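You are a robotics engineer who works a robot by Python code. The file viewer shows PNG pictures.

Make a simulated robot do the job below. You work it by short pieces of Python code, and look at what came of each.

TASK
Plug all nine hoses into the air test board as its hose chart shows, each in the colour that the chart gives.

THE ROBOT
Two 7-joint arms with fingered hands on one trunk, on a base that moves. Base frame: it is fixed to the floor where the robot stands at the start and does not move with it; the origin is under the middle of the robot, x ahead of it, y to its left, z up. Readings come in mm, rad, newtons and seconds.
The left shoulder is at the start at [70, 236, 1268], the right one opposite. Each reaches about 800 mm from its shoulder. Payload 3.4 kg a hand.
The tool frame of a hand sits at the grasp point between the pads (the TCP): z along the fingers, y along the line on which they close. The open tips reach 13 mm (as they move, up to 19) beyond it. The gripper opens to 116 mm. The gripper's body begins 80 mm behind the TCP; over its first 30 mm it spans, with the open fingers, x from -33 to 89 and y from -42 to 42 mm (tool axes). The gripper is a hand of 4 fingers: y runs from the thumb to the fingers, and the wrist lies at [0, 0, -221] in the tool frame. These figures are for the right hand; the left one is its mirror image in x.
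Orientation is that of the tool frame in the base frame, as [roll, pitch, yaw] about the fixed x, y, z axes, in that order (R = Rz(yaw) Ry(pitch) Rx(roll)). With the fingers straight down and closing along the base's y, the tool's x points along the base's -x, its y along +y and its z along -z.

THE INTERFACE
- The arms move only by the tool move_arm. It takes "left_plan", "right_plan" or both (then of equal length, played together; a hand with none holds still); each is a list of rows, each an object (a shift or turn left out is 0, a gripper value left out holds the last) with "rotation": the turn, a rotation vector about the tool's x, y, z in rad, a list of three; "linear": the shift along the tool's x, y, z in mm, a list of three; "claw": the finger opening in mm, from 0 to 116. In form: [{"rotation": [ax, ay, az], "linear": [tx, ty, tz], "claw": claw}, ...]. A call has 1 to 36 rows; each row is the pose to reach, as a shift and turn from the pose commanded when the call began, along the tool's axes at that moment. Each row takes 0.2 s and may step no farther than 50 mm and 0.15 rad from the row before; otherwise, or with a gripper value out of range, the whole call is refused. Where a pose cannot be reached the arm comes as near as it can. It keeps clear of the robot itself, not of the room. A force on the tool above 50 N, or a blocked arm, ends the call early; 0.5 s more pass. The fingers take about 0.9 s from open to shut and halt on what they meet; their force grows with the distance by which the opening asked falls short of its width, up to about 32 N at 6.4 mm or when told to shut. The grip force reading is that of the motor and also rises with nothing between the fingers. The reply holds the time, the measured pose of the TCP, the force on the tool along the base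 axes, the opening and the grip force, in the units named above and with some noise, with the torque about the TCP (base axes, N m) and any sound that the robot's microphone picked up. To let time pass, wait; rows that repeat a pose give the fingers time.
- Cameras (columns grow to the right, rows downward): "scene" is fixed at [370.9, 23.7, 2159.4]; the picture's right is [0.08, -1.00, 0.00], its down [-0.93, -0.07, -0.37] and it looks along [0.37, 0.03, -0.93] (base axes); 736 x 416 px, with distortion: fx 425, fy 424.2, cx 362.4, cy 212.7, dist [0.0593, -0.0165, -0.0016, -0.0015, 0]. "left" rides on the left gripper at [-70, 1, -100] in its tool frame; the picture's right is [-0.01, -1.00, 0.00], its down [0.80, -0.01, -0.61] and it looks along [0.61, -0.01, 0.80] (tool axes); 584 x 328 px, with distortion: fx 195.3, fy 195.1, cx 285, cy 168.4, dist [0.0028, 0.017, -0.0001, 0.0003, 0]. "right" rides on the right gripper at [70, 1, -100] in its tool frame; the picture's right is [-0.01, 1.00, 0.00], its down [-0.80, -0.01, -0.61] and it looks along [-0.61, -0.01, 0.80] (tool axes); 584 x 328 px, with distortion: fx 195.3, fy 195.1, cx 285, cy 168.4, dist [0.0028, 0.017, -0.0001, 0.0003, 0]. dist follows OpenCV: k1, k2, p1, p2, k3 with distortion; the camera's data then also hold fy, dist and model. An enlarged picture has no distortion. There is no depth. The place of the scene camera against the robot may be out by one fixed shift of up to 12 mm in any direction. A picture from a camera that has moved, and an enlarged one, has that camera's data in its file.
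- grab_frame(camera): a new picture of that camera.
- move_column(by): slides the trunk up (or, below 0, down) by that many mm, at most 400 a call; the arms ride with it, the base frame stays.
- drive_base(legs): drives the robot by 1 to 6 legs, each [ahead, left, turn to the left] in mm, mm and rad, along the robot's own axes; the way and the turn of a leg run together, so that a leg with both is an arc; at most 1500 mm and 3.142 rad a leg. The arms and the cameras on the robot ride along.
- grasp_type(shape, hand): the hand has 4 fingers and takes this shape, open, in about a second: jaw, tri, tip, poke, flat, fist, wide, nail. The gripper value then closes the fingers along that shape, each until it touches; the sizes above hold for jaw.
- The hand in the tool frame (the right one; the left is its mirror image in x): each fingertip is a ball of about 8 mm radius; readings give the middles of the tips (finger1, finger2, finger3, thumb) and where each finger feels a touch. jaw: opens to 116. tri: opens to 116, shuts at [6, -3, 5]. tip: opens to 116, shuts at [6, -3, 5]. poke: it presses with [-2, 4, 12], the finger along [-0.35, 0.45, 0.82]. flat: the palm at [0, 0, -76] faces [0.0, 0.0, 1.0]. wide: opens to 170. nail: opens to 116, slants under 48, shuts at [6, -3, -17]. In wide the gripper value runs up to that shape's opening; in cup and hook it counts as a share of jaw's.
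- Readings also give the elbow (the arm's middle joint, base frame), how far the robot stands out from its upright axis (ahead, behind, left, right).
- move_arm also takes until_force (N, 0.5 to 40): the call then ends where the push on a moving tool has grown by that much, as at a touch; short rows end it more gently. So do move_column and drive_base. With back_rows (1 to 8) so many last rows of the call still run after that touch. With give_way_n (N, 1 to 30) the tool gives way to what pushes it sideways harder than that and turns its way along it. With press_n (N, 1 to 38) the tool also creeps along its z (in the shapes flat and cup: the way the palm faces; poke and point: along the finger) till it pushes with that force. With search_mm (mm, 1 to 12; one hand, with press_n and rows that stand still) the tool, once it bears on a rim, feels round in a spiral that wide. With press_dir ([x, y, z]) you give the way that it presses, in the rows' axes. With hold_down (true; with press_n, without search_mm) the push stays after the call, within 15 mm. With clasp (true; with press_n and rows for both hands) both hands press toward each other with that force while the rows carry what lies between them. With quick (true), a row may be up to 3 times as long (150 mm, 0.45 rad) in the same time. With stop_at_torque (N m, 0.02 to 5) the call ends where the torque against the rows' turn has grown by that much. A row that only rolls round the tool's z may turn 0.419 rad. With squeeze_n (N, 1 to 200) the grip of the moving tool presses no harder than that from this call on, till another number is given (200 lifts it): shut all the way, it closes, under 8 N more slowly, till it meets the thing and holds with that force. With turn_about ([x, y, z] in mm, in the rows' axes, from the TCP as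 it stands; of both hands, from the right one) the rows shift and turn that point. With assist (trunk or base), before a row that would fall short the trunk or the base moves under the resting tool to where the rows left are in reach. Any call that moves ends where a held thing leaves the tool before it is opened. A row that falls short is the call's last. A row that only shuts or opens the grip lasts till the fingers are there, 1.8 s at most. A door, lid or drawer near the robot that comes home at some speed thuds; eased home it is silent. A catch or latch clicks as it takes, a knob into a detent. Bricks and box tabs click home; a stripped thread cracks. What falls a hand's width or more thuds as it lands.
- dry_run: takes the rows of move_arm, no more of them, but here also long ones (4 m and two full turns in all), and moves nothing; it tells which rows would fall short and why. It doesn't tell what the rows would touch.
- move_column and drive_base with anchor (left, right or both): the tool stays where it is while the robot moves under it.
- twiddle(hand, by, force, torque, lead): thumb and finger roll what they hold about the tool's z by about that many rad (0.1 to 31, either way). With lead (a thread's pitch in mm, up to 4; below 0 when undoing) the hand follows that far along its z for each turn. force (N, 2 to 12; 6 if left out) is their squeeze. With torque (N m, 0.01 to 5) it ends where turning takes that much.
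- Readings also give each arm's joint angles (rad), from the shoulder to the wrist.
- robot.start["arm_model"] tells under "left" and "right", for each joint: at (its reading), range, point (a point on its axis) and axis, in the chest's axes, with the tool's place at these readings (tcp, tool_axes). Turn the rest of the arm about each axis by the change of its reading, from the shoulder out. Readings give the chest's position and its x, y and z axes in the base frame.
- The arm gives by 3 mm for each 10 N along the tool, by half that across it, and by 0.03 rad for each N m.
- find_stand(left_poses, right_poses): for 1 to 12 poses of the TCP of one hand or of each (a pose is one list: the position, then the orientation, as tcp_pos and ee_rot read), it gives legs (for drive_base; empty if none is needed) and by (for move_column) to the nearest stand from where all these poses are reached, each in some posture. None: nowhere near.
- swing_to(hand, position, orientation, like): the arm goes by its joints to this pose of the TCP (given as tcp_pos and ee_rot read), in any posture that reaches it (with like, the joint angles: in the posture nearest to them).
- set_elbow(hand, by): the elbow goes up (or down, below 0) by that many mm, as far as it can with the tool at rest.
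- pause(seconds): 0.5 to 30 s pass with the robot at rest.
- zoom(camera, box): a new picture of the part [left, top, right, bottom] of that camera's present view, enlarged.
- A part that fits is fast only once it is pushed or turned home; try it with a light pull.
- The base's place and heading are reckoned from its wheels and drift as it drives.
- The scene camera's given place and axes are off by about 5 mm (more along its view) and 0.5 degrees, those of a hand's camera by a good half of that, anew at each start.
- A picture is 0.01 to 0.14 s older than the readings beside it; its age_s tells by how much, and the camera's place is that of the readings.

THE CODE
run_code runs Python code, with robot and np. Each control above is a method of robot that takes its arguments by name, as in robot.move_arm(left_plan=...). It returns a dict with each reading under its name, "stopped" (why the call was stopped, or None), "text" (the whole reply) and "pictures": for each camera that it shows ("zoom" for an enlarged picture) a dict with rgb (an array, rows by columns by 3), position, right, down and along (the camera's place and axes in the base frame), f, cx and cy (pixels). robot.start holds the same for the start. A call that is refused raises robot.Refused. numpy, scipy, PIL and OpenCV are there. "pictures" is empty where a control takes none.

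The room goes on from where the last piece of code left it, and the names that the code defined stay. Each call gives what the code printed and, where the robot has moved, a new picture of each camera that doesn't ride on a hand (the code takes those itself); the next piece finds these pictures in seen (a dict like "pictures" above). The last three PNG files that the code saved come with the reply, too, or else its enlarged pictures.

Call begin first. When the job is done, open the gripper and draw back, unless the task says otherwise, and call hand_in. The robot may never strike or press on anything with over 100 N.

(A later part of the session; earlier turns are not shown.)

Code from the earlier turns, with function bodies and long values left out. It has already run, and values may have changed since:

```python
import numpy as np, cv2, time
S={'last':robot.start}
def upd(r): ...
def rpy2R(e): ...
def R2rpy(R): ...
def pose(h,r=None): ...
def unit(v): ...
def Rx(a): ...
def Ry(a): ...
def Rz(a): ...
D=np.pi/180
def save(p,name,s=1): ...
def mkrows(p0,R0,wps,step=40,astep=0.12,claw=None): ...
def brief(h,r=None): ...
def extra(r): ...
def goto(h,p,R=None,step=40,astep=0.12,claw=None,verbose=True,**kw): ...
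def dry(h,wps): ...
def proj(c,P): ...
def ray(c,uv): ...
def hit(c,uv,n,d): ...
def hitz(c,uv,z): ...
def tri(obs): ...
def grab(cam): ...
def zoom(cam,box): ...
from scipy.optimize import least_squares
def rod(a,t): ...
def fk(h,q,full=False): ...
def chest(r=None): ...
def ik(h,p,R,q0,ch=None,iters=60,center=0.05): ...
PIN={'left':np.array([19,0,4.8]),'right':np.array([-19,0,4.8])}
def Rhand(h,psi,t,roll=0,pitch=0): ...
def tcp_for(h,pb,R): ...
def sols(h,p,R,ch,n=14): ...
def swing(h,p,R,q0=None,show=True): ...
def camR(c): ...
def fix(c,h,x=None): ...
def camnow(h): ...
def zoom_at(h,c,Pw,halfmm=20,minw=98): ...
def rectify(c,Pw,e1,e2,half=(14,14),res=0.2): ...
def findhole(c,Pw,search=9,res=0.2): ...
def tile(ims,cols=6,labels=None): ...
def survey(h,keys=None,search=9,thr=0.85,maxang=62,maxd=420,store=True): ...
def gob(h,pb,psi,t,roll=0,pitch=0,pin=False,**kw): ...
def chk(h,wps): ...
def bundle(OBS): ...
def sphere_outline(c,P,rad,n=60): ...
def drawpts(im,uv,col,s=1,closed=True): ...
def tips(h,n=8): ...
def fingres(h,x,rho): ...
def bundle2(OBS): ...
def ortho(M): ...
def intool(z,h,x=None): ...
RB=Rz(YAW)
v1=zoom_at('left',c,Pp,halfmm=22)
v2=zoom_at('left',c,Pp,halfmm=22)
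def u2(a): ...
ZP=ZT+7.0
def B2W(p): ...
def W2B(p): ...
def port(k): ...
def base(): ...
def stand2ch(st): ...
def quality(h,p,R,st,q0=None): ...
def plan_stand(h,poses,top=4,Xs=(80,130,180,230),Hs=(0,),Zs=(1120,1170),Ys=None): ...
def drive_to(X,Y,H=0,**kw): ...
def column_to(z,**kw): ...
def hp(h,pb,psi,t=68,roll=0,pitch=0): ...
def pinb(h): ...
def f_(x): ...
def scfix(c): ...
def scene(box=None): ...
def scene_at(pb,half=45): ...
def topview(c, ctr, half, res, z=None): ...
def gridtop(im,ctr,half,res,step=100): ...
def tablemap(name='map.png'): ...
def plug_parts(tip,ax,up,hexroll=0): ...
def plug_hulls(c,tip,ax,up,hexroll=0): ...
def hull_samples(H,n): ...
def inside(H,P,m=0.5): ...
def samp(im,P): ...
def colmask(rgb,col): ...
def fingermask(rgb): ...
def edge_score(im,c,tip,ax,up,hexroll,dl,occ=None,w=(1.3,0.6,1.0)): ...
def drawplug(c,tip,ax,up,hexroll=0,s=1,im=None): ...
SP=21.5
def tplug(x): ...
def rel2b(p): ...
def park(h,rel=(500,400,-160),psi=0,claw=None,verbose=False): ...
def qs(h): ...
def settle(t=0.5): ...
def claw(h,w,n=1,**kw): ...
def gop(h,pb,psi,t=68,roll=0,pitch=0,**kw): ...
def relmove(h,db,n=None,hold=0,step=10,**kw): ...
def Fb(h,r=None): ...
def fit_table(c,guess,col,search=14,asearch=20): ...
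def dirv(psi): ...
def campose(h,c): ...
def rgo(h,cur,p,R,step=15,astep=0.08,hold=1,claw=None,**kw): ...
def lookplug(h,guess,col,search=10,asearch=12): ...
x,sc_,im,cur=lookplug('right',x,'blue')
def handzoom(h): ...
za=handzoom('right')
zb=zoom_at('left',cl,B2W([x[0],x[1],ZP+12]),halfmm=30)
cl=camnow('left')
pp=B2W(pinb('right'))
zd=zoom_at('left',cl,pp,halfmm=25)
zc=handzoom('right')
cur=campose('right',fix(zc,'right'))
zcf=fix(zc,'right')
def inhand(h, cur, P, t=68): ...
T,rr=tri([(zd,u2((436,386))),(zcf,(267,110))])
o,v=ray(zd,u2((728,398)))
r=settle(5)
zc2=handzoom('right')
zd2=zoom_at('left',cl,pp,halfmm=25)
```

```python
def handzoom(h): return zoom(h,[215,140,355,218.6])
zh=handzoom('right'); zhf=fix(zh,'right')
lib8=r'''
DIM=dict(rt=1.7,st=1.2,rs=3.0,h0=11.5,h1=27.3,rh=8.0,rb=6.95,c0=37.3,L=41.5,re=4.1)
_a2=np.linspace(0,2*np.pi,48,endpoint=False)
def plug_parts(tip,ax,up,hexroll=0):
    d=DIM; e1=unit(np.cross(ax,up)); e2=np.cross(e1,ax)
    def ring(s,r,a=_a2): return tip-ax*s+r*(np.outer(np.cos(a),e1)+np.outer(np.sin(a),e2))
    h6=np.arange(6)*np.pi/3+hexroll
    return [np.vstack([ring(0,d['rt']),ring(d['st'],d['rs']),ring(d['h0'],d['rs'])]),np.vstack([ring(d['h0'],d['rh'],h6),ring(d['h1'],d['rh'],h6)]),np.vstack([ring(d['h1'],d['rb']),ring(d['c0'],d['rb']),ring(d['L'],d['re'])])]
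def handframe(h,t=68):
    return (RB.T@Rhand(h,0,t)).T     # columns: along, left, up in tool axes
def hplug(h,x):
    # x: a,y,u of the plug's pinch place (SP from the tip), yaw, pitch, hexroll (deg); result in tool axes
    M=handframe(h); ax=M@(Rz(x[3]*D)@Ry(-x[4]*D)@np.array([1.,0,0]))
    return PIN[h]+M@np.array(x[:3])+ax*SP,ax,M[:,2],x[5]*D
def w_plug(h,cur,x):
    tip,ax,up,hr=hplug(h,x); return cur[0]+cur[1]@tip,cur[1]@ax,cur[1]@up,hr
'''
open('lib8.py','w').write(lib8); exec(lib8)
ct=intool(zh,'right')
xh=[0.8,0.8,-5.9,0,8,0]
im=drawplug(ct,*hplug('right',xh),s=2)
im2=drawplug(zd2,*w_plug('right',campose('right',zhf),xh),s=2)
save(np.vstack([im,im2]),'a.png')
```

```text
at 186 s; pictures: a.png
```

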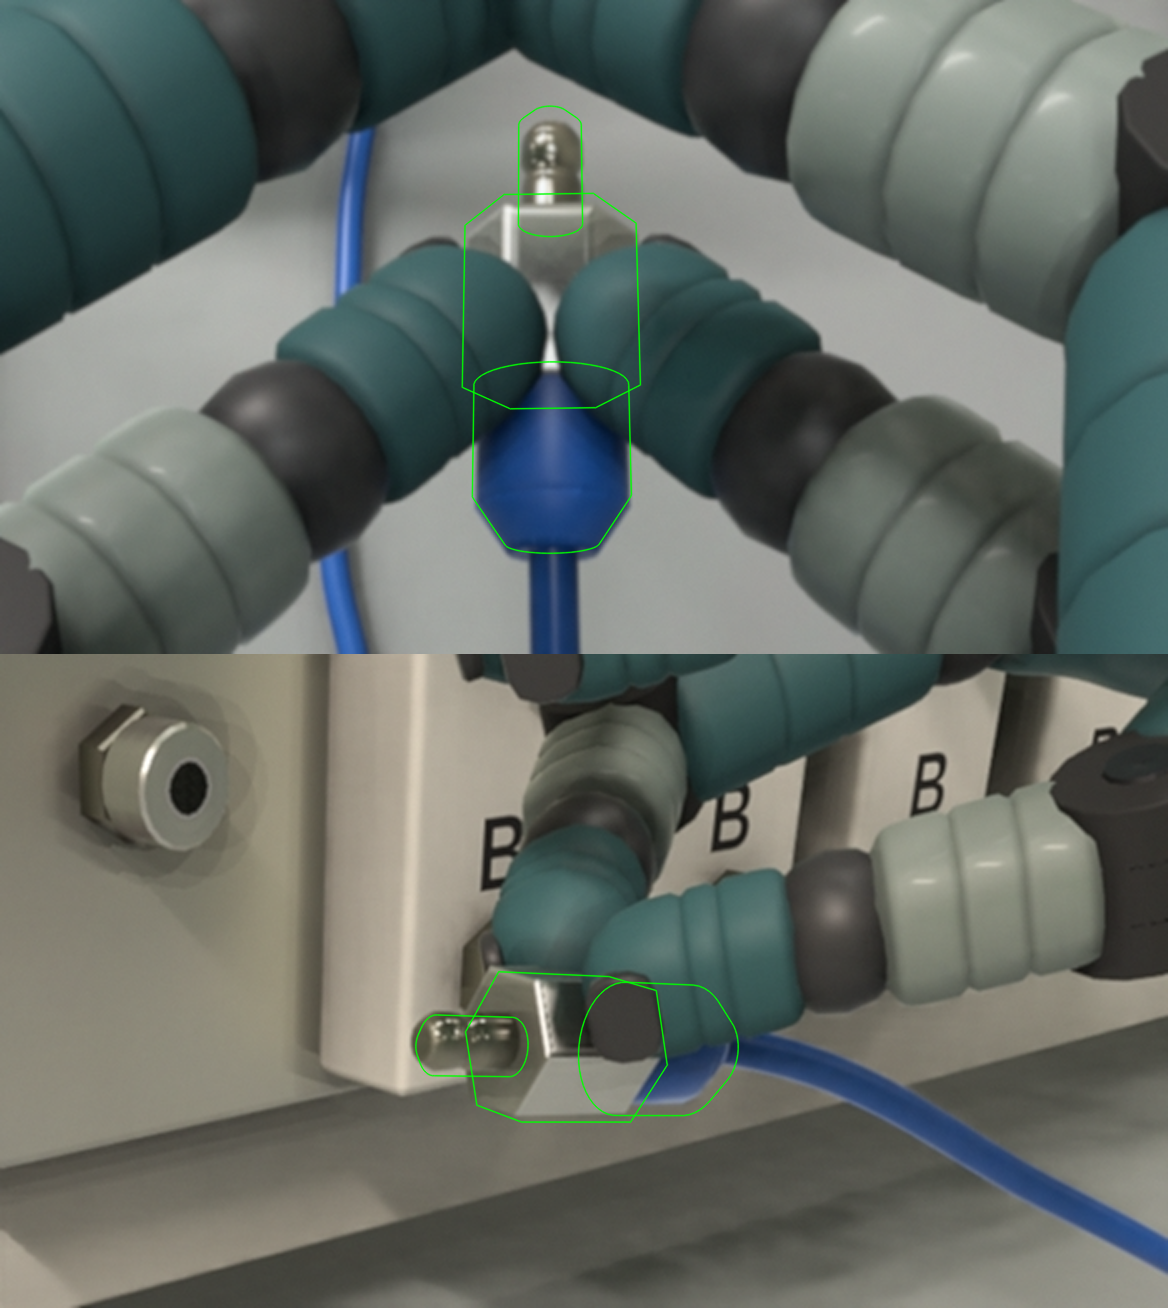

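```python
lib9=r'''
def sdist(H,P):
    seg=np.roll(H,-1,0)-H; L=np.hypot(*seg.T); k=L>1e-3; H=H[k]; seg=seg[k]; L=L[k]
    N=np.stack([seg[:,1],-seg[:,0]],1)/L[:,None]; N*=np.sign(((H+seg/2-H.mean(0))*N).sum(1))[:,None]
    return ((P[:,None]-H[None])*N[None]).sum(2).max(1)
def hulls64(c,tip,ax,up,hr=0):
    out=[]
    for P in plug_parts(tip,ax,up,hr):
        uv=proj(c,P); out.append(uv[cv2.convexHull(uv.astype(np.float32),returnPoints=False)[:,0]])
    return out
def edge_points(c,plug,rng_mm,col,parts=(0,2),minc=35):
    tip,ax,up,hr=plug; px=c['f']/((tip-ax*20-c['position'])@c['along'])
    rgb=cv2.GaussianBlur(np.asarray(c['rgb']).astype(np.float32),(0,0),0.7); occ=cv2.dilate(fingermask(rgb).astype(np.uint8),np.ones((3,3),np.uint8)).astype(np.float32)
    cm=cv2.morphologyEx(colmask(rgb,col).astype(np.uint8),cv2.MORPH_CLOSE,np.ones((5,5),np.uint8)).astype(np.float32)
    Hs=hulls64(c,*plug); out=[]; hose=proj(c,[tip-ax*DIM['L'],tip-ax*(DIM['L']+10)]); hd=unit(hose[1]-hose[0])
    ts=np.arange(rng_mm*px+2,-rng_mm*px-2.01,-0.25)
    for i in parts:
        P,N=hull_samples(Hs[i],(50,70,90)[i]); ok=np.ones(len(P),bool)
        for j in range(3):
            if j!=i: ok&=sdist(Hs[j],P)>(0.6 if i!=1 else 0.3)*px
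        if i==2:
            d=P-hose[0]; ok&=~((np.abs(d[:,0]*hd[1]-d[:,1]*hd[0])<3.0*px)&(N@hd>0.3))
        for p,n in zip(P[ok],N[ok]):
            L=p+ts[:,None]*n
            if L.min()<1 or L[:,0].max()>rgb.shape[1]-2 or L[:,1].max()>rgb.shape[0]-2: continue
            if samp(occ,L).max()>0.5: continue
            v=samp(rgb,L); bg=v[:4].mean(0); dv=np.linalg.norm(v-bg,axis=1)
            if dv.max()<minc: continue
            k0=int(np.argmax(dv>max(minc*0.8,0.3*dv.max()))); k1=min(k0+12,len(dv)); thr=0.5*dv[k0:k1].max()
            k=int(np.argmax(dv>thr))
            if k<4 or k>len(dv)-4: continue
            if i==2 and (samp(cm,L[min(k+10,len(L)-1):][:1])[0]<0.5 or samp(cm,L[:1])[0]>0.5): continue
            fr=(thr-dv[k-1])/(dv[k]-dv[k-1]+1e-9); out.append((i,*(L[k-1]+(L[k]-L[k-1])*fr)))
    return np.array(out).reshape(-1,3),px
def edge_res(c,plug,E,px):
    Hs=hulls64(c,*plug); r=np.zeros(len(E))
    for i in range(3):
        k=E[:,0]==i
        if k.any(): r[k]=sdist(Hs[i],E[k,1:])/px
    return r
def rapid(views,x0,sig,col,ranges=(2.0,1.3,0.8,0.6)):
    # views: list of (camera, function x -> plug)
    x=np.array(x0,float); x0=x.copy(); sig=np.array(sig,float)
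    for rg in ranges:
        Es=[edge_points(c,fn(x),rg,col) for c,fn in views]
        def f(y): return np.concatenate([edge_res(c,fn(y),E,px)/0.12 for (c,fn),(E,px) in zip(views,Es)]+[(y-x0)/sig])
        s=least_squares(f,x,loss='cauchy',f_scale=max(1.0,rg*2.0-0.4),diff_step=None,x_scale=sig,max_nfev=25); x=s.x
    n=[(int((E[:,0]==0).sum()),int((E[:,0]==2).sum())) for E,px in Es]; r=s.fun[:-len(x)]*0.12
    try: sd=np.sqrt(np.diag(np.linalg.inv(s.jac.T@s.jac)))
    except Exception: sd=None
    return x,dict(n=n,med=float(np.round(np.median(np.abs(r)),3)) if len(r) else 9,sd=sd,Es=Es)
def drawfit(c,plug,E,s=1):
    im=drawplug(c,*plug,s=s)
    for i,u,v in E: cv2.circle(im,(int(u*s+(s-1)/2+0.5),int(v*s+(s-1)/2+0.5)),1,(255,0,0),-1)
    return im
'''
open('lib9.py','w').write(lib9); exec(lib9)
# calibrate the sizes on the two table views
def tp5(x):
    ax=RB@Rz(x[3]*D)@Ry(-x[4]*D)@np.array([1.,0,0]); return B2W(x[:3])+ax*SP,ax,np.array([0,0,1.]),0
xx,info=rapid([(v1,tp5),(v2,tp5)],[724.2,332.7,786.7,84,0],[3,3,3,5,5],'blue'); print(xx,info['n'],info['med'])
ims=[drawfit(v,tp5(xx),E)[40:230,190:480] for v,(E,px) in zip((v1,v2),info['Es'])]
Es=info['Es']; names=['rt','st','rs','rb','c0','L','re']; d0=np.array([DIM[k] for k in names])
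def f(y):
    for k,v in zip(names,y[7:]): DIM[k]=v
    return np.concatenate([edge_res(v1,tp5(y[:5]),*Es[0])/0.1,edge_res(v2,tp5(np.r_[y[:5]]+np.r_[y[5],y[6],0,0,0]),*Es[1])/0.1,(y[7:]-d0)/0.5,y[5:7]/0.5])
sd_=least_squares(f,np.r_[xx,0,0,d0],loss='cauchy'); f(sd_.x); print(sd_.x,DIM)
xh1,info=rapid([(ct,lambda x:hplug('right',np.r_[x,0]))],[0,0.8,-5.9,0,4],[4,2,4,5,10],'blue'); print('one view',xh1,info['n'],info['med'],info['sd'])
ims.append(drawfit(ct,hplug('right',np.r_[xh1,0]),info['Es'][0][0])[40:300,150:440])
cur=campose('right',zhf)
xh2,info=rapid([(ct,lambda x:hplug('right',np.r_[x[:5],0])),(zd2,lambda x:w_plug('right',(cur[0]+x[5:8],cur[1]),np.r_[x[:5],0]))],[0,0.8,-5.9,0,4,0,0,0],[4,2,4,5,10,0.3,0.3,0.3],'blue'); print('two views',xh2,info['n'],info['med'],info['sd'])
ims.append(drawfit(zd2,w_plug('right',(cur[0]+xh2[5:8],cur[1]),np.r_[xh2[:5],0]),info['Es'][1][0])[100:290,160:450])
save(tile(ims,2),'a.png',2)
```

```text
[725.   332.77 785.7   82.96  -0.52] [(28, 54), (32, 35)] 0.101
[724.39 332.27 786.4   84.31   0.44  -0.     0.1    1.87   1.38   2.91   6.76  36.89  40.96   3.95] {'rt': np.float64(1.8651220812002458), 'st': np.float64(1.3793323693554433), 'rs': np.float64(2.913360851561089), 'h0': 11.5, 'h1': 27.3, 'rh': 8.0, 'rb': np.float64(6.763961536621975), 'c0': np.float64(36.88880269885351), 'L': np.float64(40.9615888249438), 're': np.float64(3.954137056295846)}
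one view [-0.08  0.72 -7.34 -0.15  8.8 ] [(30, 28)] 0.009 [0.18 0.02 0.47 0.09 0.92]
two views [-0.44  0.7  -6.4  -0.09  7.16  2.69 -0.27  0.48] [(29, 28), (24, 13)] 0.037 [0.11 0.02 0.24 0.09 0.14 0.67 0.54 0.3 ]
at 186 s; pictures: a.png
```

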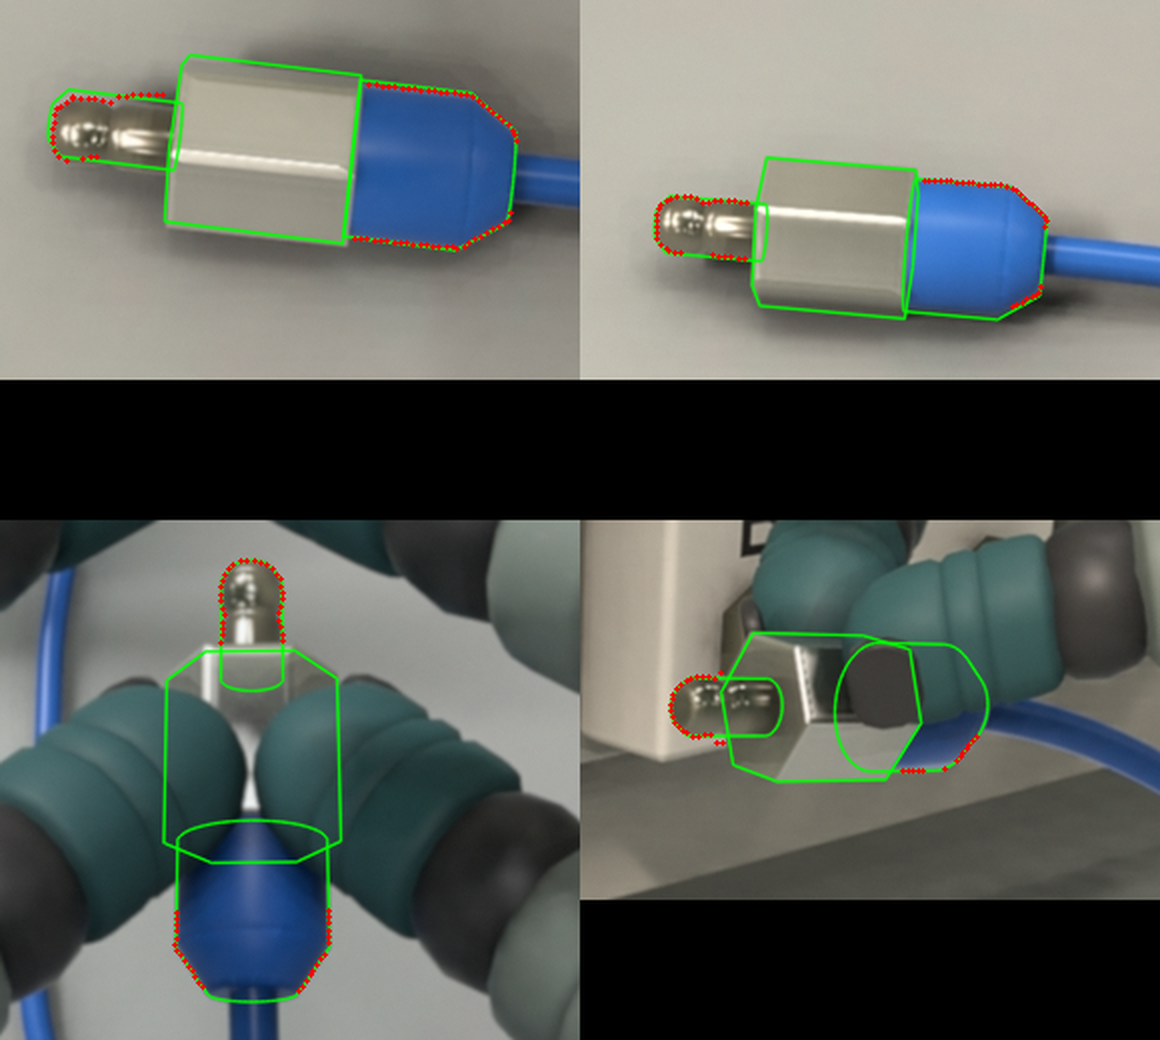

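```python
DIM.update(h0=11.0,h1=27.0)
r=gob('left',(640,330,950),-25,70,verbose=False); park('left'); qs('left')
r=relmove('right',[0,0,120],step=20)
drive_to(130,0); column_to(1170)
print(chk('right',[hp('right',(700,-320,1100),0,60)]))
r=gop('right',(700,-320,1100),0,60,step=25,astep=0.08); qs('right')
def measure(h,x0,col,show=True):
    z=handzoom(h); ct=intool(z,h)
    x,info=rapid([(ct,lambda x:hplug(h,np.r_[x,0]))],x0,[4,2,4,5,10],col)
    if show: print('in hand',x,info['n'],info['med'],info['sd'])
    return x,drawfit(ct,hplug(h,np.r_[x,0]),info['Es'][0][0]),info
xh,im,info=measure('right',xh1,'blue'); save(im,'a.png')
tablemap();
```

```text
q [-0.752, 1.122, 0.709, 2.3, 0.73, -0.738, 2.182] elbow [ 253.82  592.51 1038.3 ] pin [731.95 495.5  949.96]
base [ 131.24   -0.64   -0.27 1127.7 ] None right_touch: [-, [-21.3, 5.6, 7.8], [-22.8, -7.8, 8.2], -]
(True, 'every row is in reach')
right t 206.4 pos [ 739.6 -230.8 1119.9] rpy [-180.   -60.     7.2] F [-0.8, -0.3, 0.5] gap 7.4 gf 0.0 stop None
   err [-0.09 -1.08  1.05] ang 0.1 right joints allow a turn about the tool's z of: [1.92, -5.411] | heard: thud
   q [0.552, 0.862, -0.108, 2.131, 0.675, -1.407, 2.054] elbow [ 313.89 -443.92 1031.  ] pin [ 699.79 -321.06 1101.04]
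in hand [-0.08  0.72 -7.34 -0.15  8.8 ] [(0, 0)] 9 [ 4.  2.  4.  5. 10.]
at 206 s; pictures: scene, a.png, map.png
```

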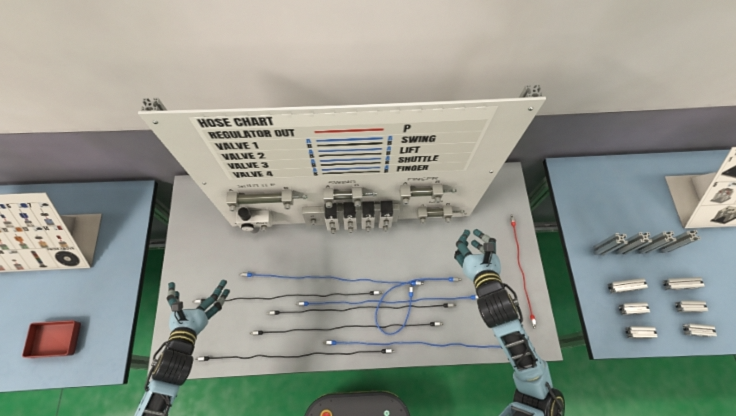

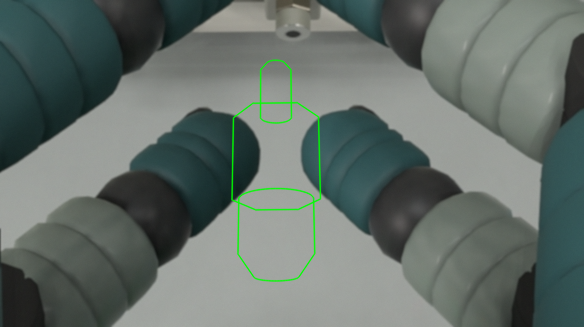

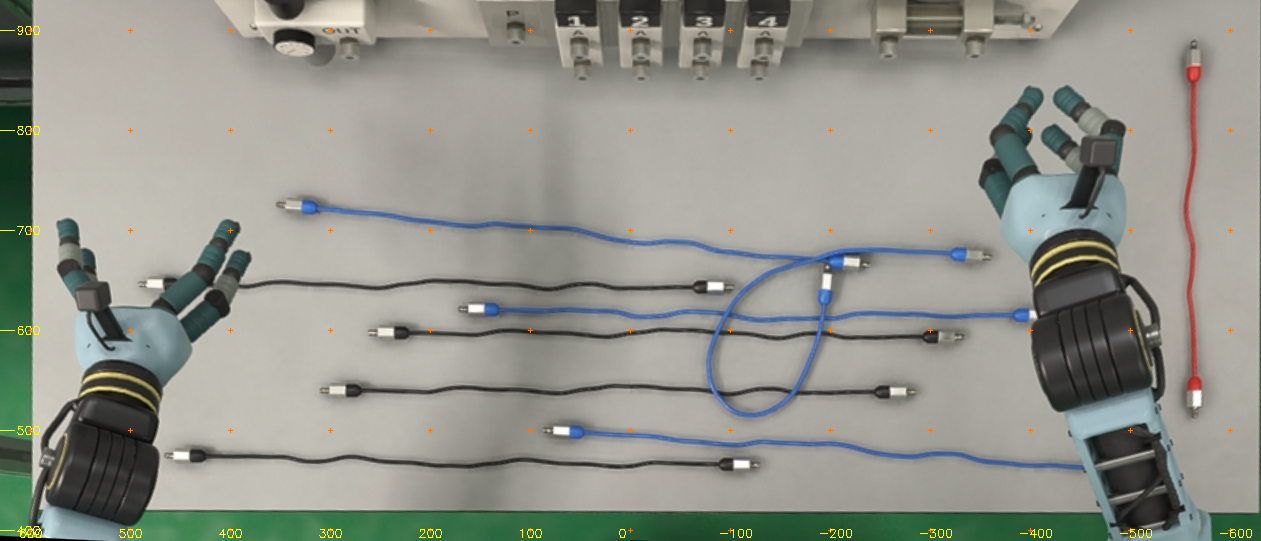

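```python
park('right',claw=116); qs('right')
z=scene_at((675,-340,ZP)); pl,s3,im3=fit_table(z,(675,-340,-92),'blue'); print(pl,s3)
drive_to(180,-330); column_to(1130)
ok,txt=chk('left',[hp('left',(pl[0],pl[1]+20,900),pl[2])]); print(txt)
r=gop('left',(pl[0],pl[1]+20,900),pl[2],claw=34); qs('left')
r=gop('left',np.r_[pl[:2],ZP+45]-22*dirv(pl[2]),pl[2],verbose=False); settle()
x,sc_,im,cur=lookplug('left',pl,'blue'); print(x,sc_)
ok,txt=chk('right',[(B2W((640,-470,850)),Rhand('right',60,75))]); print(txt)
if ok: r=gob('right',(640,-470,850),60,75); qs('right')
cr=camnow('right')
save(tile([im,cr['rgb']],2),'a.png')
```

```text
q [-0.298, 0.733, 0.494, 2.285, 0.742, -1.028, 1.775] elbow [ 160.85 -429.06  978.6 ] pin [ 625.42 -402.06  990.38]
[ 673.72 -340.32  -99.49] 0.5408955812454224
base [ 175.03 -338.52   -0.22 1170.1 ] None 
every row is in reach
left t 216.3 pos [ 707.7 -235.5  918.2] rpy [-179.6   68.    88.2] F [-0.8, -0.6, -0.9] gap 33.8 gf 0.1 stop None
   err [-0.54  1.14 -1.21] ang 0.2 left joints allow a turn about the tool's z of: [3.316, -2.793]
   q [0.709, 0.456, -0.613, 1.415, 1.845, -1.379, 0.339] elbow [432.4   1.9 956.1] pin [ 673.27 -319.1   898.79]
[ 676.06 -347.94  -95.14] 0.5087066292762756
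every row is in reach
right t 220.9 pos [ 695.6 -385.6  851.7] rpy [179.7 -75.3  67.4] F [-0.1, 0.2, -0.4] gap 116.0 gf 0.0 stop None
   err [2.08 1.09 1.7 ] ang 0.4 right joints allow a turn about the tool's z of: [3.316, -3.316]
   q [-0.147, 0.637, -0.134, 1.948, 1.716, -0.794, 0.386] elbow [ 237.83 -734.51  905.5 ] pin [ 642.14 -469.34  832.1 ]
at 221 s; pictures: scene, a.png
```

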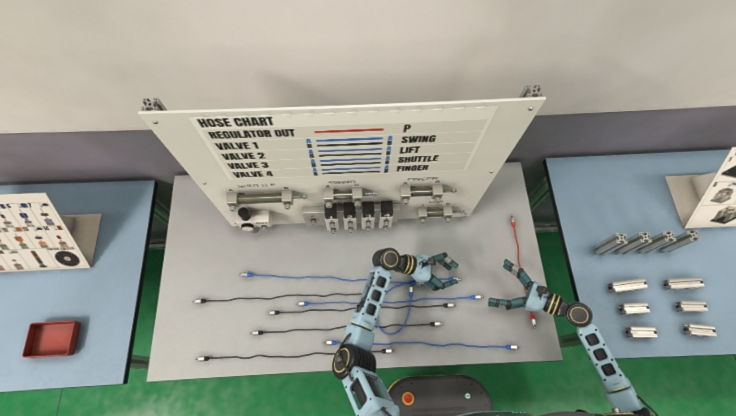

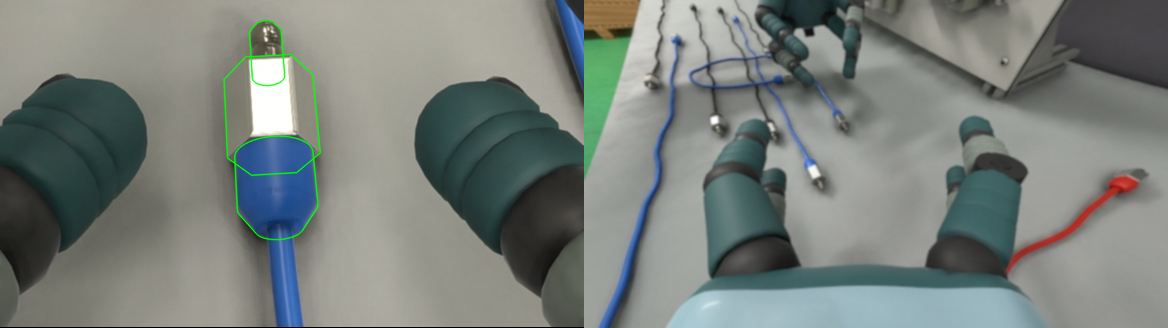

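```python
r=gob('right',(650,-460,835),65,84,verbose=False); qs('right')
def descend(h,x,cur,col,t=68,pre=16):
    r=rgo(h,cur,*hp(h,np.r_[x[:2],ZP+pre],x[2],t)); settle()
    x,sc_,im,cur=lookplug(h,x,col,5,8); print(x,round(sc_,2),W2B(cur[0]+cur[1]@PIN[h]))
    r=rgo(h,cur,*hp(h,np.r_[x[:2],ZP+6],x[2],t),until_force=4)
    if r['stopped']: print('early',r['stopped'])
    r=relmove(h,[0,0,-9],step=0.6,until_force=2.5); print(r['stopped'],pinb(h),Fb(h),r.get(h+'_touch'))
    return x,im
x,im=descend('left',x,cur,'blue')
cr=camnow('right'); PP=B2W([x[0],x[1],ZP+3])
ims=[]
def snap(h,lab):
    r=S['last']; print(lab,'gap',r[h+'_finger_gap'],'gf',r[h+'_gripper_force'],r[h+'_fingertips'],'F',Fb(h),'touch',r.get(h+'_touch'),'z %.1f'%pinb(h)[2])
    a=handzoom(h)['rgb'][:,150:434]; b=zoom_at('right',cr,PP,halfmm=20)['rgb'][:,120:464]
    ims.append(np.hstack([a,b]))
snap('left','open')
for sq in (3,8,16):
    r=claw('left',0,n=2,squeeze_n=sq); snap('left',sq)
save(tile(ims,2),'a.png')
```

```text
q [-0.073, 0.492, -0.136, 1.721, 1.913, -0.955, 0.072] elbow [ 255.14 -704.13  885.8 ] pin [ 650.24 -457.58  815.08]
[ 674.26 -346.99  -95.12] 0.49 [ 675.55 -346.24  802.16]
stopped in row 13 (left hand): the force on the tool changed by as much as was asked; the commanded pose now lies on the row's line, as far along as the tool got [ 674.62 -346.6   787.68] [ 0.3  -0.04  0.2 ] None
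open gap 33.9 gf 0.0 [[-19.2, 25.0, 5.7], [18.9, 25.6, 5.3], [19.0, -25.8, 4.6], [-18.2, -25.7, 4.9]] F [ 0.3  -0.04  0.2 ] touch None z 787.7
3 gap 3.2 gf 3.3 [[-19.1, 6.9, 3.5], [18.7, 14.1, 4.4], [19.2, -13.5, 4.4], [-19.4, -6.1, 4.0]] F [-0.32  0.65  1.1 ] touch [None, [20.1, 8.8, 4.6], [19.9, -7.6, 4.5], None] z 787.8
8 gap 1.8 gf 8.0 [[-19.1, 6.2, 3.7], [18.7, 14.1, 4.4], [19.0, -13.3, 5.4], [-19.3, -4.8, 3.6]] F [-0.76  0.4   1.4 ] touch [None, [19.9, 8.6, 4.3], [19.0, -8.1, 5.5], None] z 788.0
16 gap 2.0 gf 15.6 [[-19.1, 6.2, 3.7], [19.5, 12.1, 4.3], [18.5, -13.2, 3.9], [-18.7, -4.5, 3.8]] F [-0.02 -0.2   2.5 ] touch [None, [20.5, 7.6, 4.9], [19.3, -7.7, 5.2], None] z 788.2
at 232 s; pictures: scene, a.png
```

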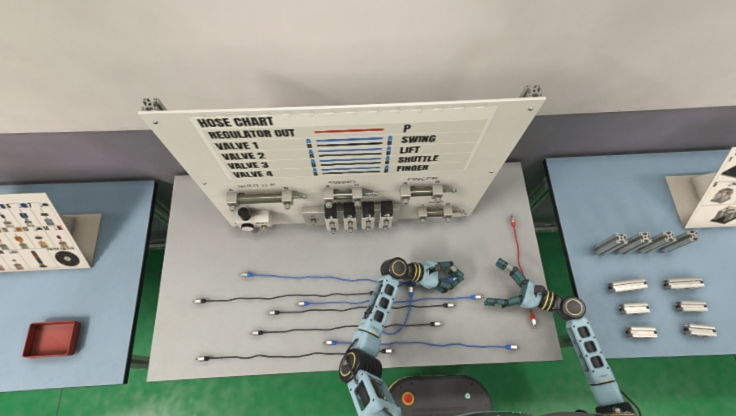

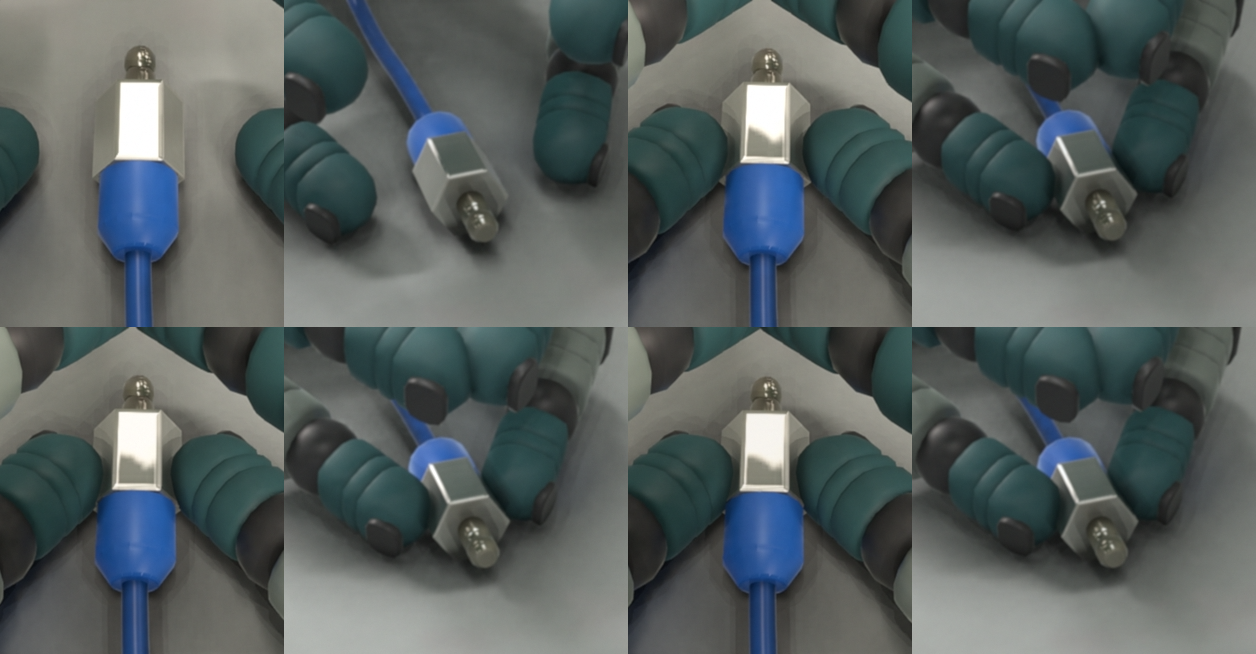

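```python
ims=[]; xh=np.array([0,0,-1,0,0.])
xh,im,info=measure('left',xh,'blue')
r=relmove('left',[0,0,20],step=4,hold=2); PP=B2W([x[0],x[1],ZP+20]); snap('left','lift'); xh,im,info=measure('left',xh,'blue')
r=settle(6); snap('left','wait'); xh,im,info=measure('left',xh,'blue')
r=relmove('left',[0,0,30],step=5,hold=2); PP=B2W([x[0],x[1],ZP+50]); snap('left','lift'); xh,im,info=measure('left',xh,'blue')
r=claw('left',0,n=2,squeeze_n=24); r=settle(4); snap('left',24); xh,im,info=measure('left',xh,'blue')
save(tile(ims,2),'a.png')
```

```text
in hand [-0.83  0.4  -1.4  -0.45  0.08] [(20, 48)] 0.036 [0.17 0.04 0.37 0.17 0.49]
lift gap 0.7 gf 15.9 [[-19.1, 6.2, 3.7], [18.6, 5.8, 2.3], [19.0, -5.2, 1.5], [-18.7, -4.5, 3.8]] F [-0.48  0.16 -0.1 ] touch None z 806.3
in hand [ -2.28   0.44 -19.96  -0.29   0.16] [(12, 47)] 0.027 [0.16 0.03 0.41 0.16 0.55]
wait gap 0.7 gf 16.2 [[-19.1, 6.2, 3.7], [18.6, 5.8, 2.3], [19.0, -5.2, 1.5], [-18.7, -4.5, 3.8]] F [-0.32 -0.16  1.  ] touch None z 806.3
in hand [ -2.22   0.45 -20.09  -0.31   0.04] [(12, 48)] 0.026 [0.16 0.04 0.41 0.16 0.53]
lift gap 0.7 gf 15.7 [[-19.1, 6.2, 3.7], [18.6, 5.8, 2.3], [19.0, -5.2, 1.5], [-18.7, -4.5, 3.8]] F [-0.42 -0.15  0.4 ] touch None z 838.2
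in hand [ -2.21   0.37 -51.6   -0.28   1.55] [(0, 22)] 0.013 [4.   0.14 1.8  0.77 9.25]
24 gap 1.3 gf 24.6 [[-19.1, 6.2, 3.7], [19.6, 5.0, 0.2], [19.0, -5.2, 1.5], [-19.0, -3.7, 3.1]] F [ 0.04  1.1  -0.7 ] touch None z 838.1
in hand [ -2.23   0.5  -51.21   0.15   2.16] [(0, 22)] 0.007 [4.   0.14 1.61 0.75 8.36]
at 246 s; pictures: scene, a.png
```

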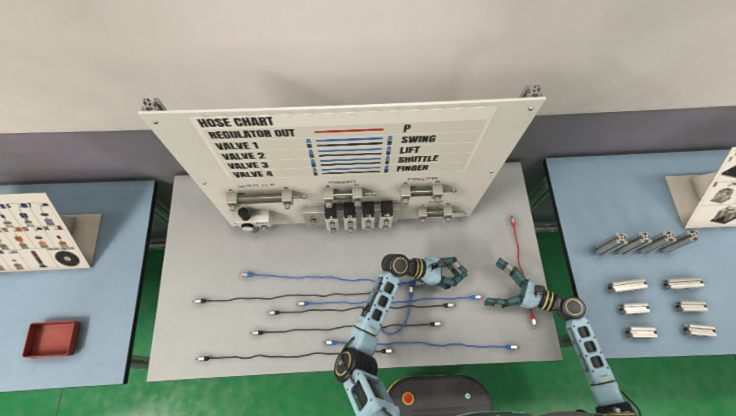

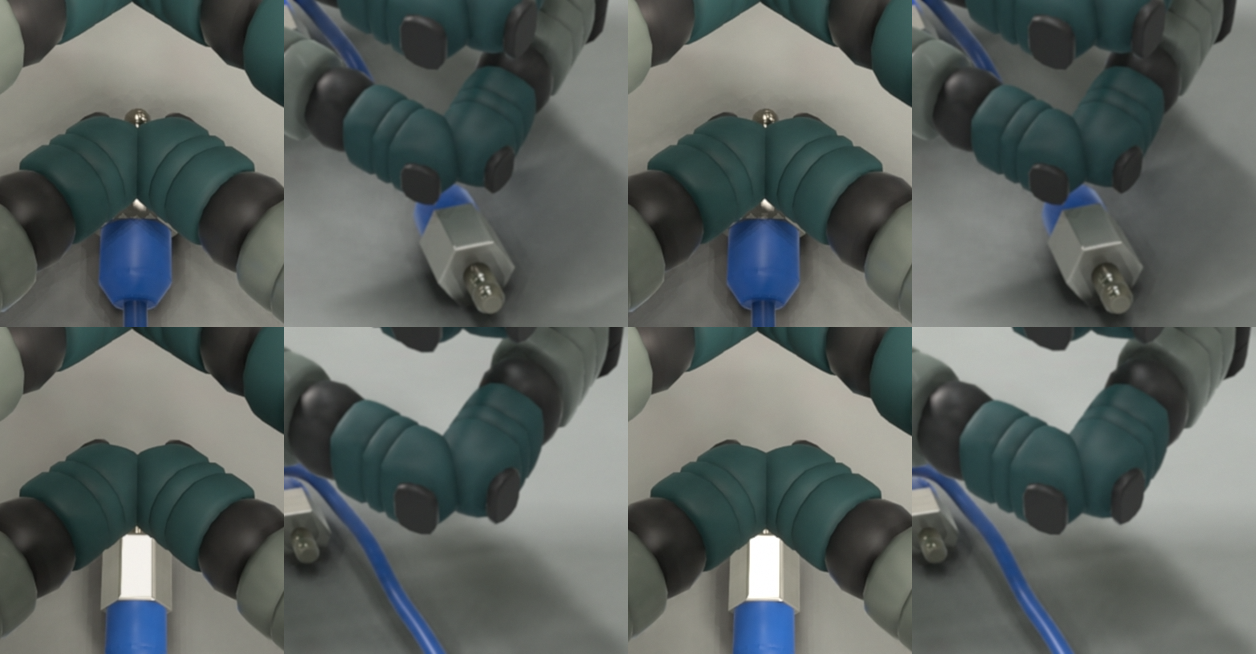

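```python
ims=[]
r=claw('left',34,squeeze_n=200); settle()
x,sc_,im,cur=lookplug('left',x,'blue'); print(x,sc_)
r=rgo('left',cur,*hp('left',np.r_[x[:2],ZP+8],x[2],68,roll=4)); settle()
r=relmove('left',[0,0,-12],step=0.6,until_force=5); print(r['stopped'],pinb('left'),Fb('left'),r.get('left_touch'))
PP=B2W([x[0],x[1],ZP+3]); 
r=claw('left',20); snap('left',20)
r=relmove('left',[0,0,-1.0],hold=2); snap('left','lower')
r=claw('left',14); snap('left',14)
r=claw('left',11); snap('left',11)
print(r['text'])
save(tile(ims,2),'a.png')
```

```text
[ 675.35 -345.95  -95.07] 0.503442645072937
stopped in row 15 (left hand): the force on the tool changed by as much as was asked; the commanded pose now lies on the row's line, as far along as the tool got [ 675.08 -346.67  789.83] [ 0.37 -0.25  0.3 ] [None, None, [23.5, -27.3, 13.3], None]
20 gap 18.4 gf 0.2 [[-18.4, 16.5, 4.2], [19.0, 19.0, 5.3], [19.0, -17.5, 4.6], [-18.8, -17.3, 4.9]] F [-0.25 -0.37  2.5 ] touch [None, None, [22.6, -19.1, 13.2], None] z 789.9
lower gap 20.6 gf 0.0 [[-19.7, 17.9, 4.2], [18.9, 18.2, 4.7], [18.1, -19.0, 5.1], [-18.2, -18.1, 4.8]] F [-1.31  0.77  2.9 ] touch [None, None, [23.2, -21.9, 14.4], None] z 788.4
14 gap 13.0 gf 0.1 [[-19.4, 13.5, 3.9], [18.4, 18.0, 5.3], [18.9, -14.5, 4.8], [-19.1, -13.5, 4.0]] F [-0.97  1.13  3.5 ] touch [None, None, [22.9, -15.2, 14.0], None] z 788.9
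11 gap 10.6 gf 0.0 [[-18.8, 12.0, 4.3], [19.0, 14.9, 5.4], [19.3, -13.7, 4.0], [-18.9, -12.7, 5.0]] F [-0.3  -0.77  2.8 ] touch [None, [21.0, 8.0, 5.3], [21.8, -12.7, 10.8], None] z 787.5
t: 256.6
left_tcp_pos: [711.2, -261.4, 806.9]
left_ee_rot: [2.95, 1.186, 1.43]
left_ft_force: [-0.2, -0.8, 2.8]
left_mean force: [-0.33, 0.36, 3.57]
left_ft_torque: [-0.03, 0.07, -0.03]
left_finger_gap: 10.6
left_gripper_force: 0.0
left_shape: jaw
left_fingertips: [[-18.8, 12.0, 4.3], [19.0, 14.9, 5.4], [19.3, -13.7, 4.0], [-18.9, -12.7, 5.0]]
left_touch: [-, [21.0, 8.0, 5.3], [21.8, -12.7, 10.8], -]
left_joint angles: [0.546, 0.346, -0.627, 1.257, 1.742, -1.216, 0.056]
left_elbow: [401.9, 21.6, 917.2]
right_tcp_pos: [701.6, -376.9, 835.4]
right_ee_rot: [3.133, -1.455, 1.269]
right_ft_force: [0.0, -1.2, 0.5]
right_mean force: [0.46, -0.23, 0.12]
right_ft_torque: [-0.03, 0.0, 0.01]
right_finger_gap: 116.0
right_gripper_force: 0.1
right_shape: jaw
right_fingertips: [[19.0, 66.2, 5.0], [-18.9, 66.2, 5.1], [-18.7, -66.4, 5.4], [18.5, -65.6, 5.4]]
right_joint angles: [-0.073, 0.494, -0.136, 1.723, 1.911, -0.953, 0.075]
right_elbow: [336.3, -663.6, 886.4]
left joints allow a turn about the tool's z of: [2.967, -2.967]
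trunk travel left (down, up): [-637.0, 303.0]
robot x, y, heading: [215.8, -314.1, 0.121]
stands out: [556.0, 263.0, 387.0, 430.0]
chest position: [219.5, -315.3, 1130.8]
chest axes: [[0.9927, 0.1206, -0.0019], [-0.1206, 0.9927, 0.0004], [0.002, -0.0001, 1.0]]
at 257 s; pictures: scene, a.png
```

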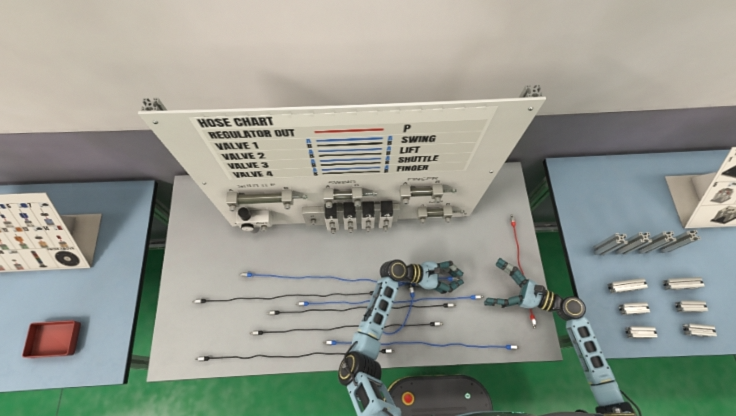

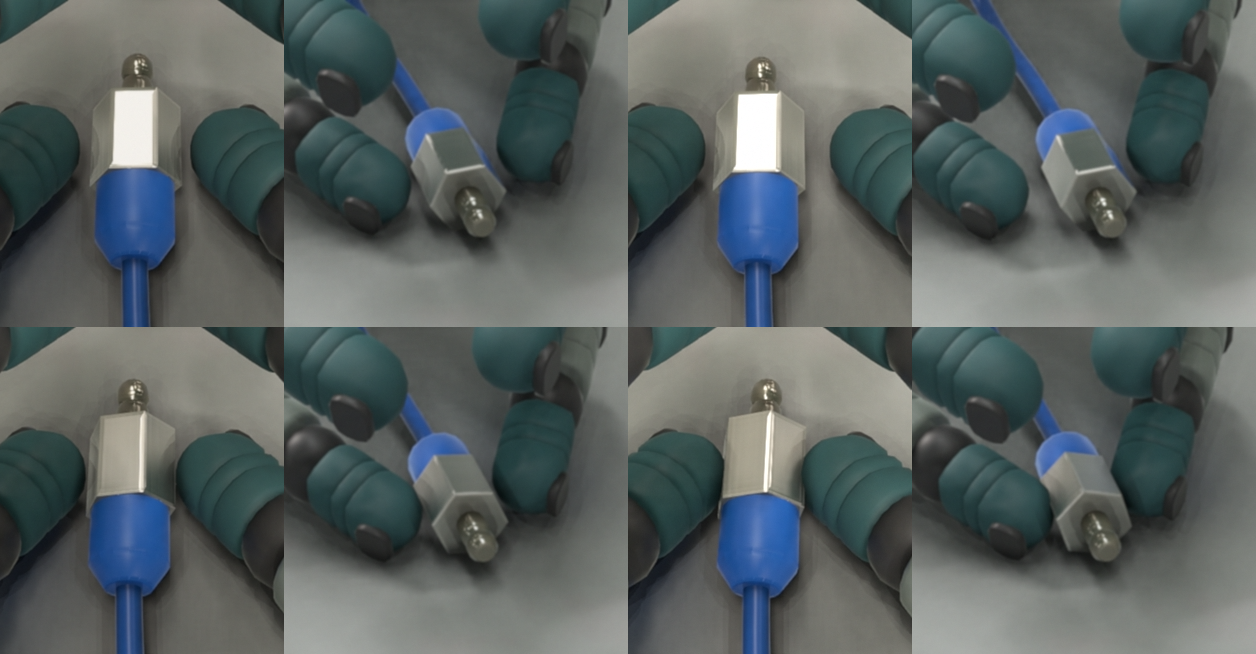

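```python
ims=[]
r=claw('left',7); snap('left',7)
r=claw('left',0,n=2,squeeze_n=16); snap('left','sq16')
xh,im,info=measure('left',[0,0,0,0,0],'blue')
r=relmove('left',[0,0,20],step=4,hold=2); PP=B2W([x[0],x[1],ZP+20]); snap('left','lift'); xh,im,info=measure('left',xh,'blue')
r=settle(6); snap('left','wait'); xh,im,info=measure('left',xh,'blue')
save(tile(ims,2),'a.png')
```

```text
7 gap 6.1 gf 0.0 [[-18.8, 9.6, 4.2], [19.3, 13.8, 5.7], [18.8, -11.8, 5.2], [-18.9, -11.6, 5.6]] F [0.3  1.58 3.9 ] touch [None, [18.2, 7.2, 6.1], [21.1, -10.1, 10.6], None] z 789.4
sq16 gap 2.7 gf 16.0 [[-18.5, 5.0, 4.0], [18.9, 12.9, 5.1], [19.3, -11.9, 4.3], [-18.9, -5.5, 2.9]] F [-0.56  0.37  3.1 ] touch [None, [18.8, 7.1, 4.9], [19.2, -7.0, 6.4], None] z 789.2
in hand [-1.61  0.88 -0.83 -0.93 -0.18] [(20, 47)] 0.035 [0.17 0.03 0.37 0.13 0.52]
lift gap 2.7 gf 16.2 [[-18.5, 5.0, 4.0], [18.9, 12.9, 5.1], [19.3, -11.9, 4.3], [-18.9, -5.5, 2.9]] F [ 0.63  0.22 -0.2 ] touch [None, [18.7, 6.8, 4.8], [17.8, -7.0, 4.6], None] z 806.9
in hand [-1.01  0.76 -2.12 -1.1   2.07] [(25, 43)] 0.046 [0.19 0.03 0.39 0.12 0.54]
wait gap 2.7 gf 15.9 [[-18.5, 5.0, 4.0], [18.9, 12.9, 5.1], [19.3, -11.9, 4.3], [-18.9, -5.5, 2.9]] F [-0.14  0.52  0.1 ] touch [None, [19.2, 6.5, 5.5], [18.5, -6.9, 4.9], None] z 807.2
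in hand [-1.05  0.76 -2.06 -1.11  2.07] [(25, 46)] 0.048 [0.18 0.03 0.38 0.11 0.52]
at 266 s; pictures: scene, a.png
```

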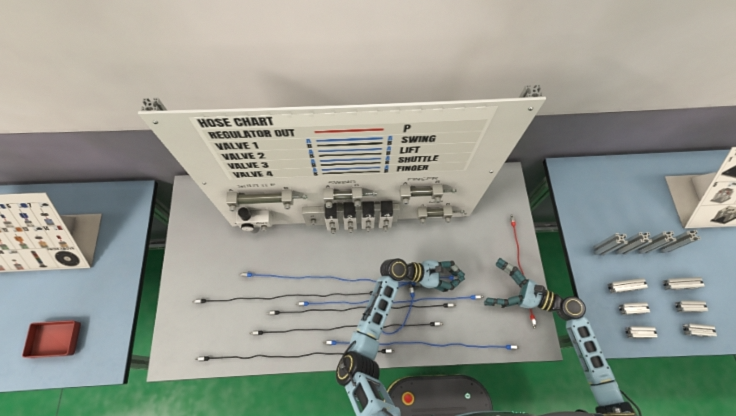

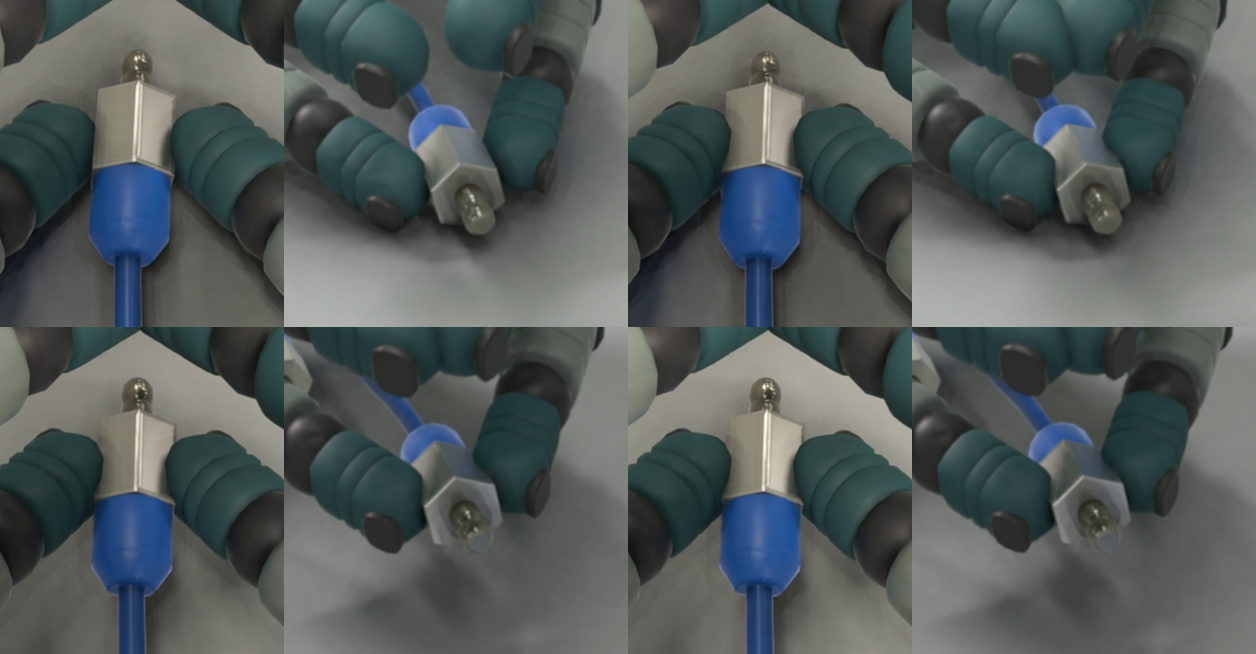

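```python
ims=[]
r=claw('left',0,n=2,squeeze_n=24); settle(2); snap('left','sq24'); xh,im,info=measure('left',xh,'blue')
r=claw('left',0,n=2,squeeze_n=200); settle(3); snap('left','full'); xh,im,info=measure('left',xh,'blue')
r=relmove('left',[0,0,30],step=6,hold=2); PP=B2W([x[0],x[1],ZP+50]); snap('left','lift'); xh,im,info=measure('left',xh,'blue')
r=relmove('left',[20,-30,30],step=6,hold=2); PP=B2W(pinb('left')); snap('left','pull'); xh,im,info=measure('left',xh,'blue')
save(tile(ims,2),'a.png')
```

```text
sq24 gap 3.5 gf 24.0 [[-18.7, 5.0, 2.9], [18.9, 12.9, 5.1], [18.4, -11.3, 4.6], [-18.9, -5.5, 2.9]] F [ 0.14  0.29 -0.3 ] touch [None, [19.2, 6.7, 5.0], [18.8, -6.2, 5.3], None] z 807.2
in hand [-1.25  0.84 -1.96 -1.14  2.23] [(25, 48)] 0.05 [0.17 0.03 0.38 0.11 0.53]
full gap 3.5 gf 32.0 [[-18.7, 5.0, 2.9], [18.9, 12.9, 5.1], [18.4, -11.3, 4.6], [-18.8, -3.3, 2.4]] F [-0.67 -0.52  0.2 ] touch [None, [19.4, 8.0, 4.4], [17.6, -5.7, 5.3], None] z 807.2
in hand [-1.27  0.89 -2.07 -1.16  2.47] [(25, 46)] 0.045 [0.18 0.03 0.38 0.11 0.55]
lift gap 3.5 gf 31.9 [[-18.7, 5.0, 2.9], [18.9, 12.9, 5.1], [18.4, -11.3, 4.6], [-18.8, -3.3, 2.4]] F [ 0.27 -0.24 -0.1 ] touch [None, [18.5, 7.5, 5.1], [17.8, -5.7, 4.9], None] z 837.5
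in hand [-0.92  0.91 -2.34 -1.19  1.97] [(25, 46)] 0.025 [0.17 0.02 0.36 0.09 0.5 ]
pull gap 3.5 gf 31.7 [[-18.7, 5.0, 2.9], [18.9, 12.9, 5.1], [18.4, -11.3, 4.6], [-18.8, -3.3, 2.4]] F [-0.42 -0.15 -0.4 ] touch [None, [19.4, 8.3, 5.2], [18.1, -6.3, 4.5], None] z 868.6
in hand [-0.95  0.92 -2.29 -1.19  2.01] [(25, 40)] 0.017 [0.16 0.02 0.35 0.09 0.5 ]
at 276 s; pictures: scene, a.png
```

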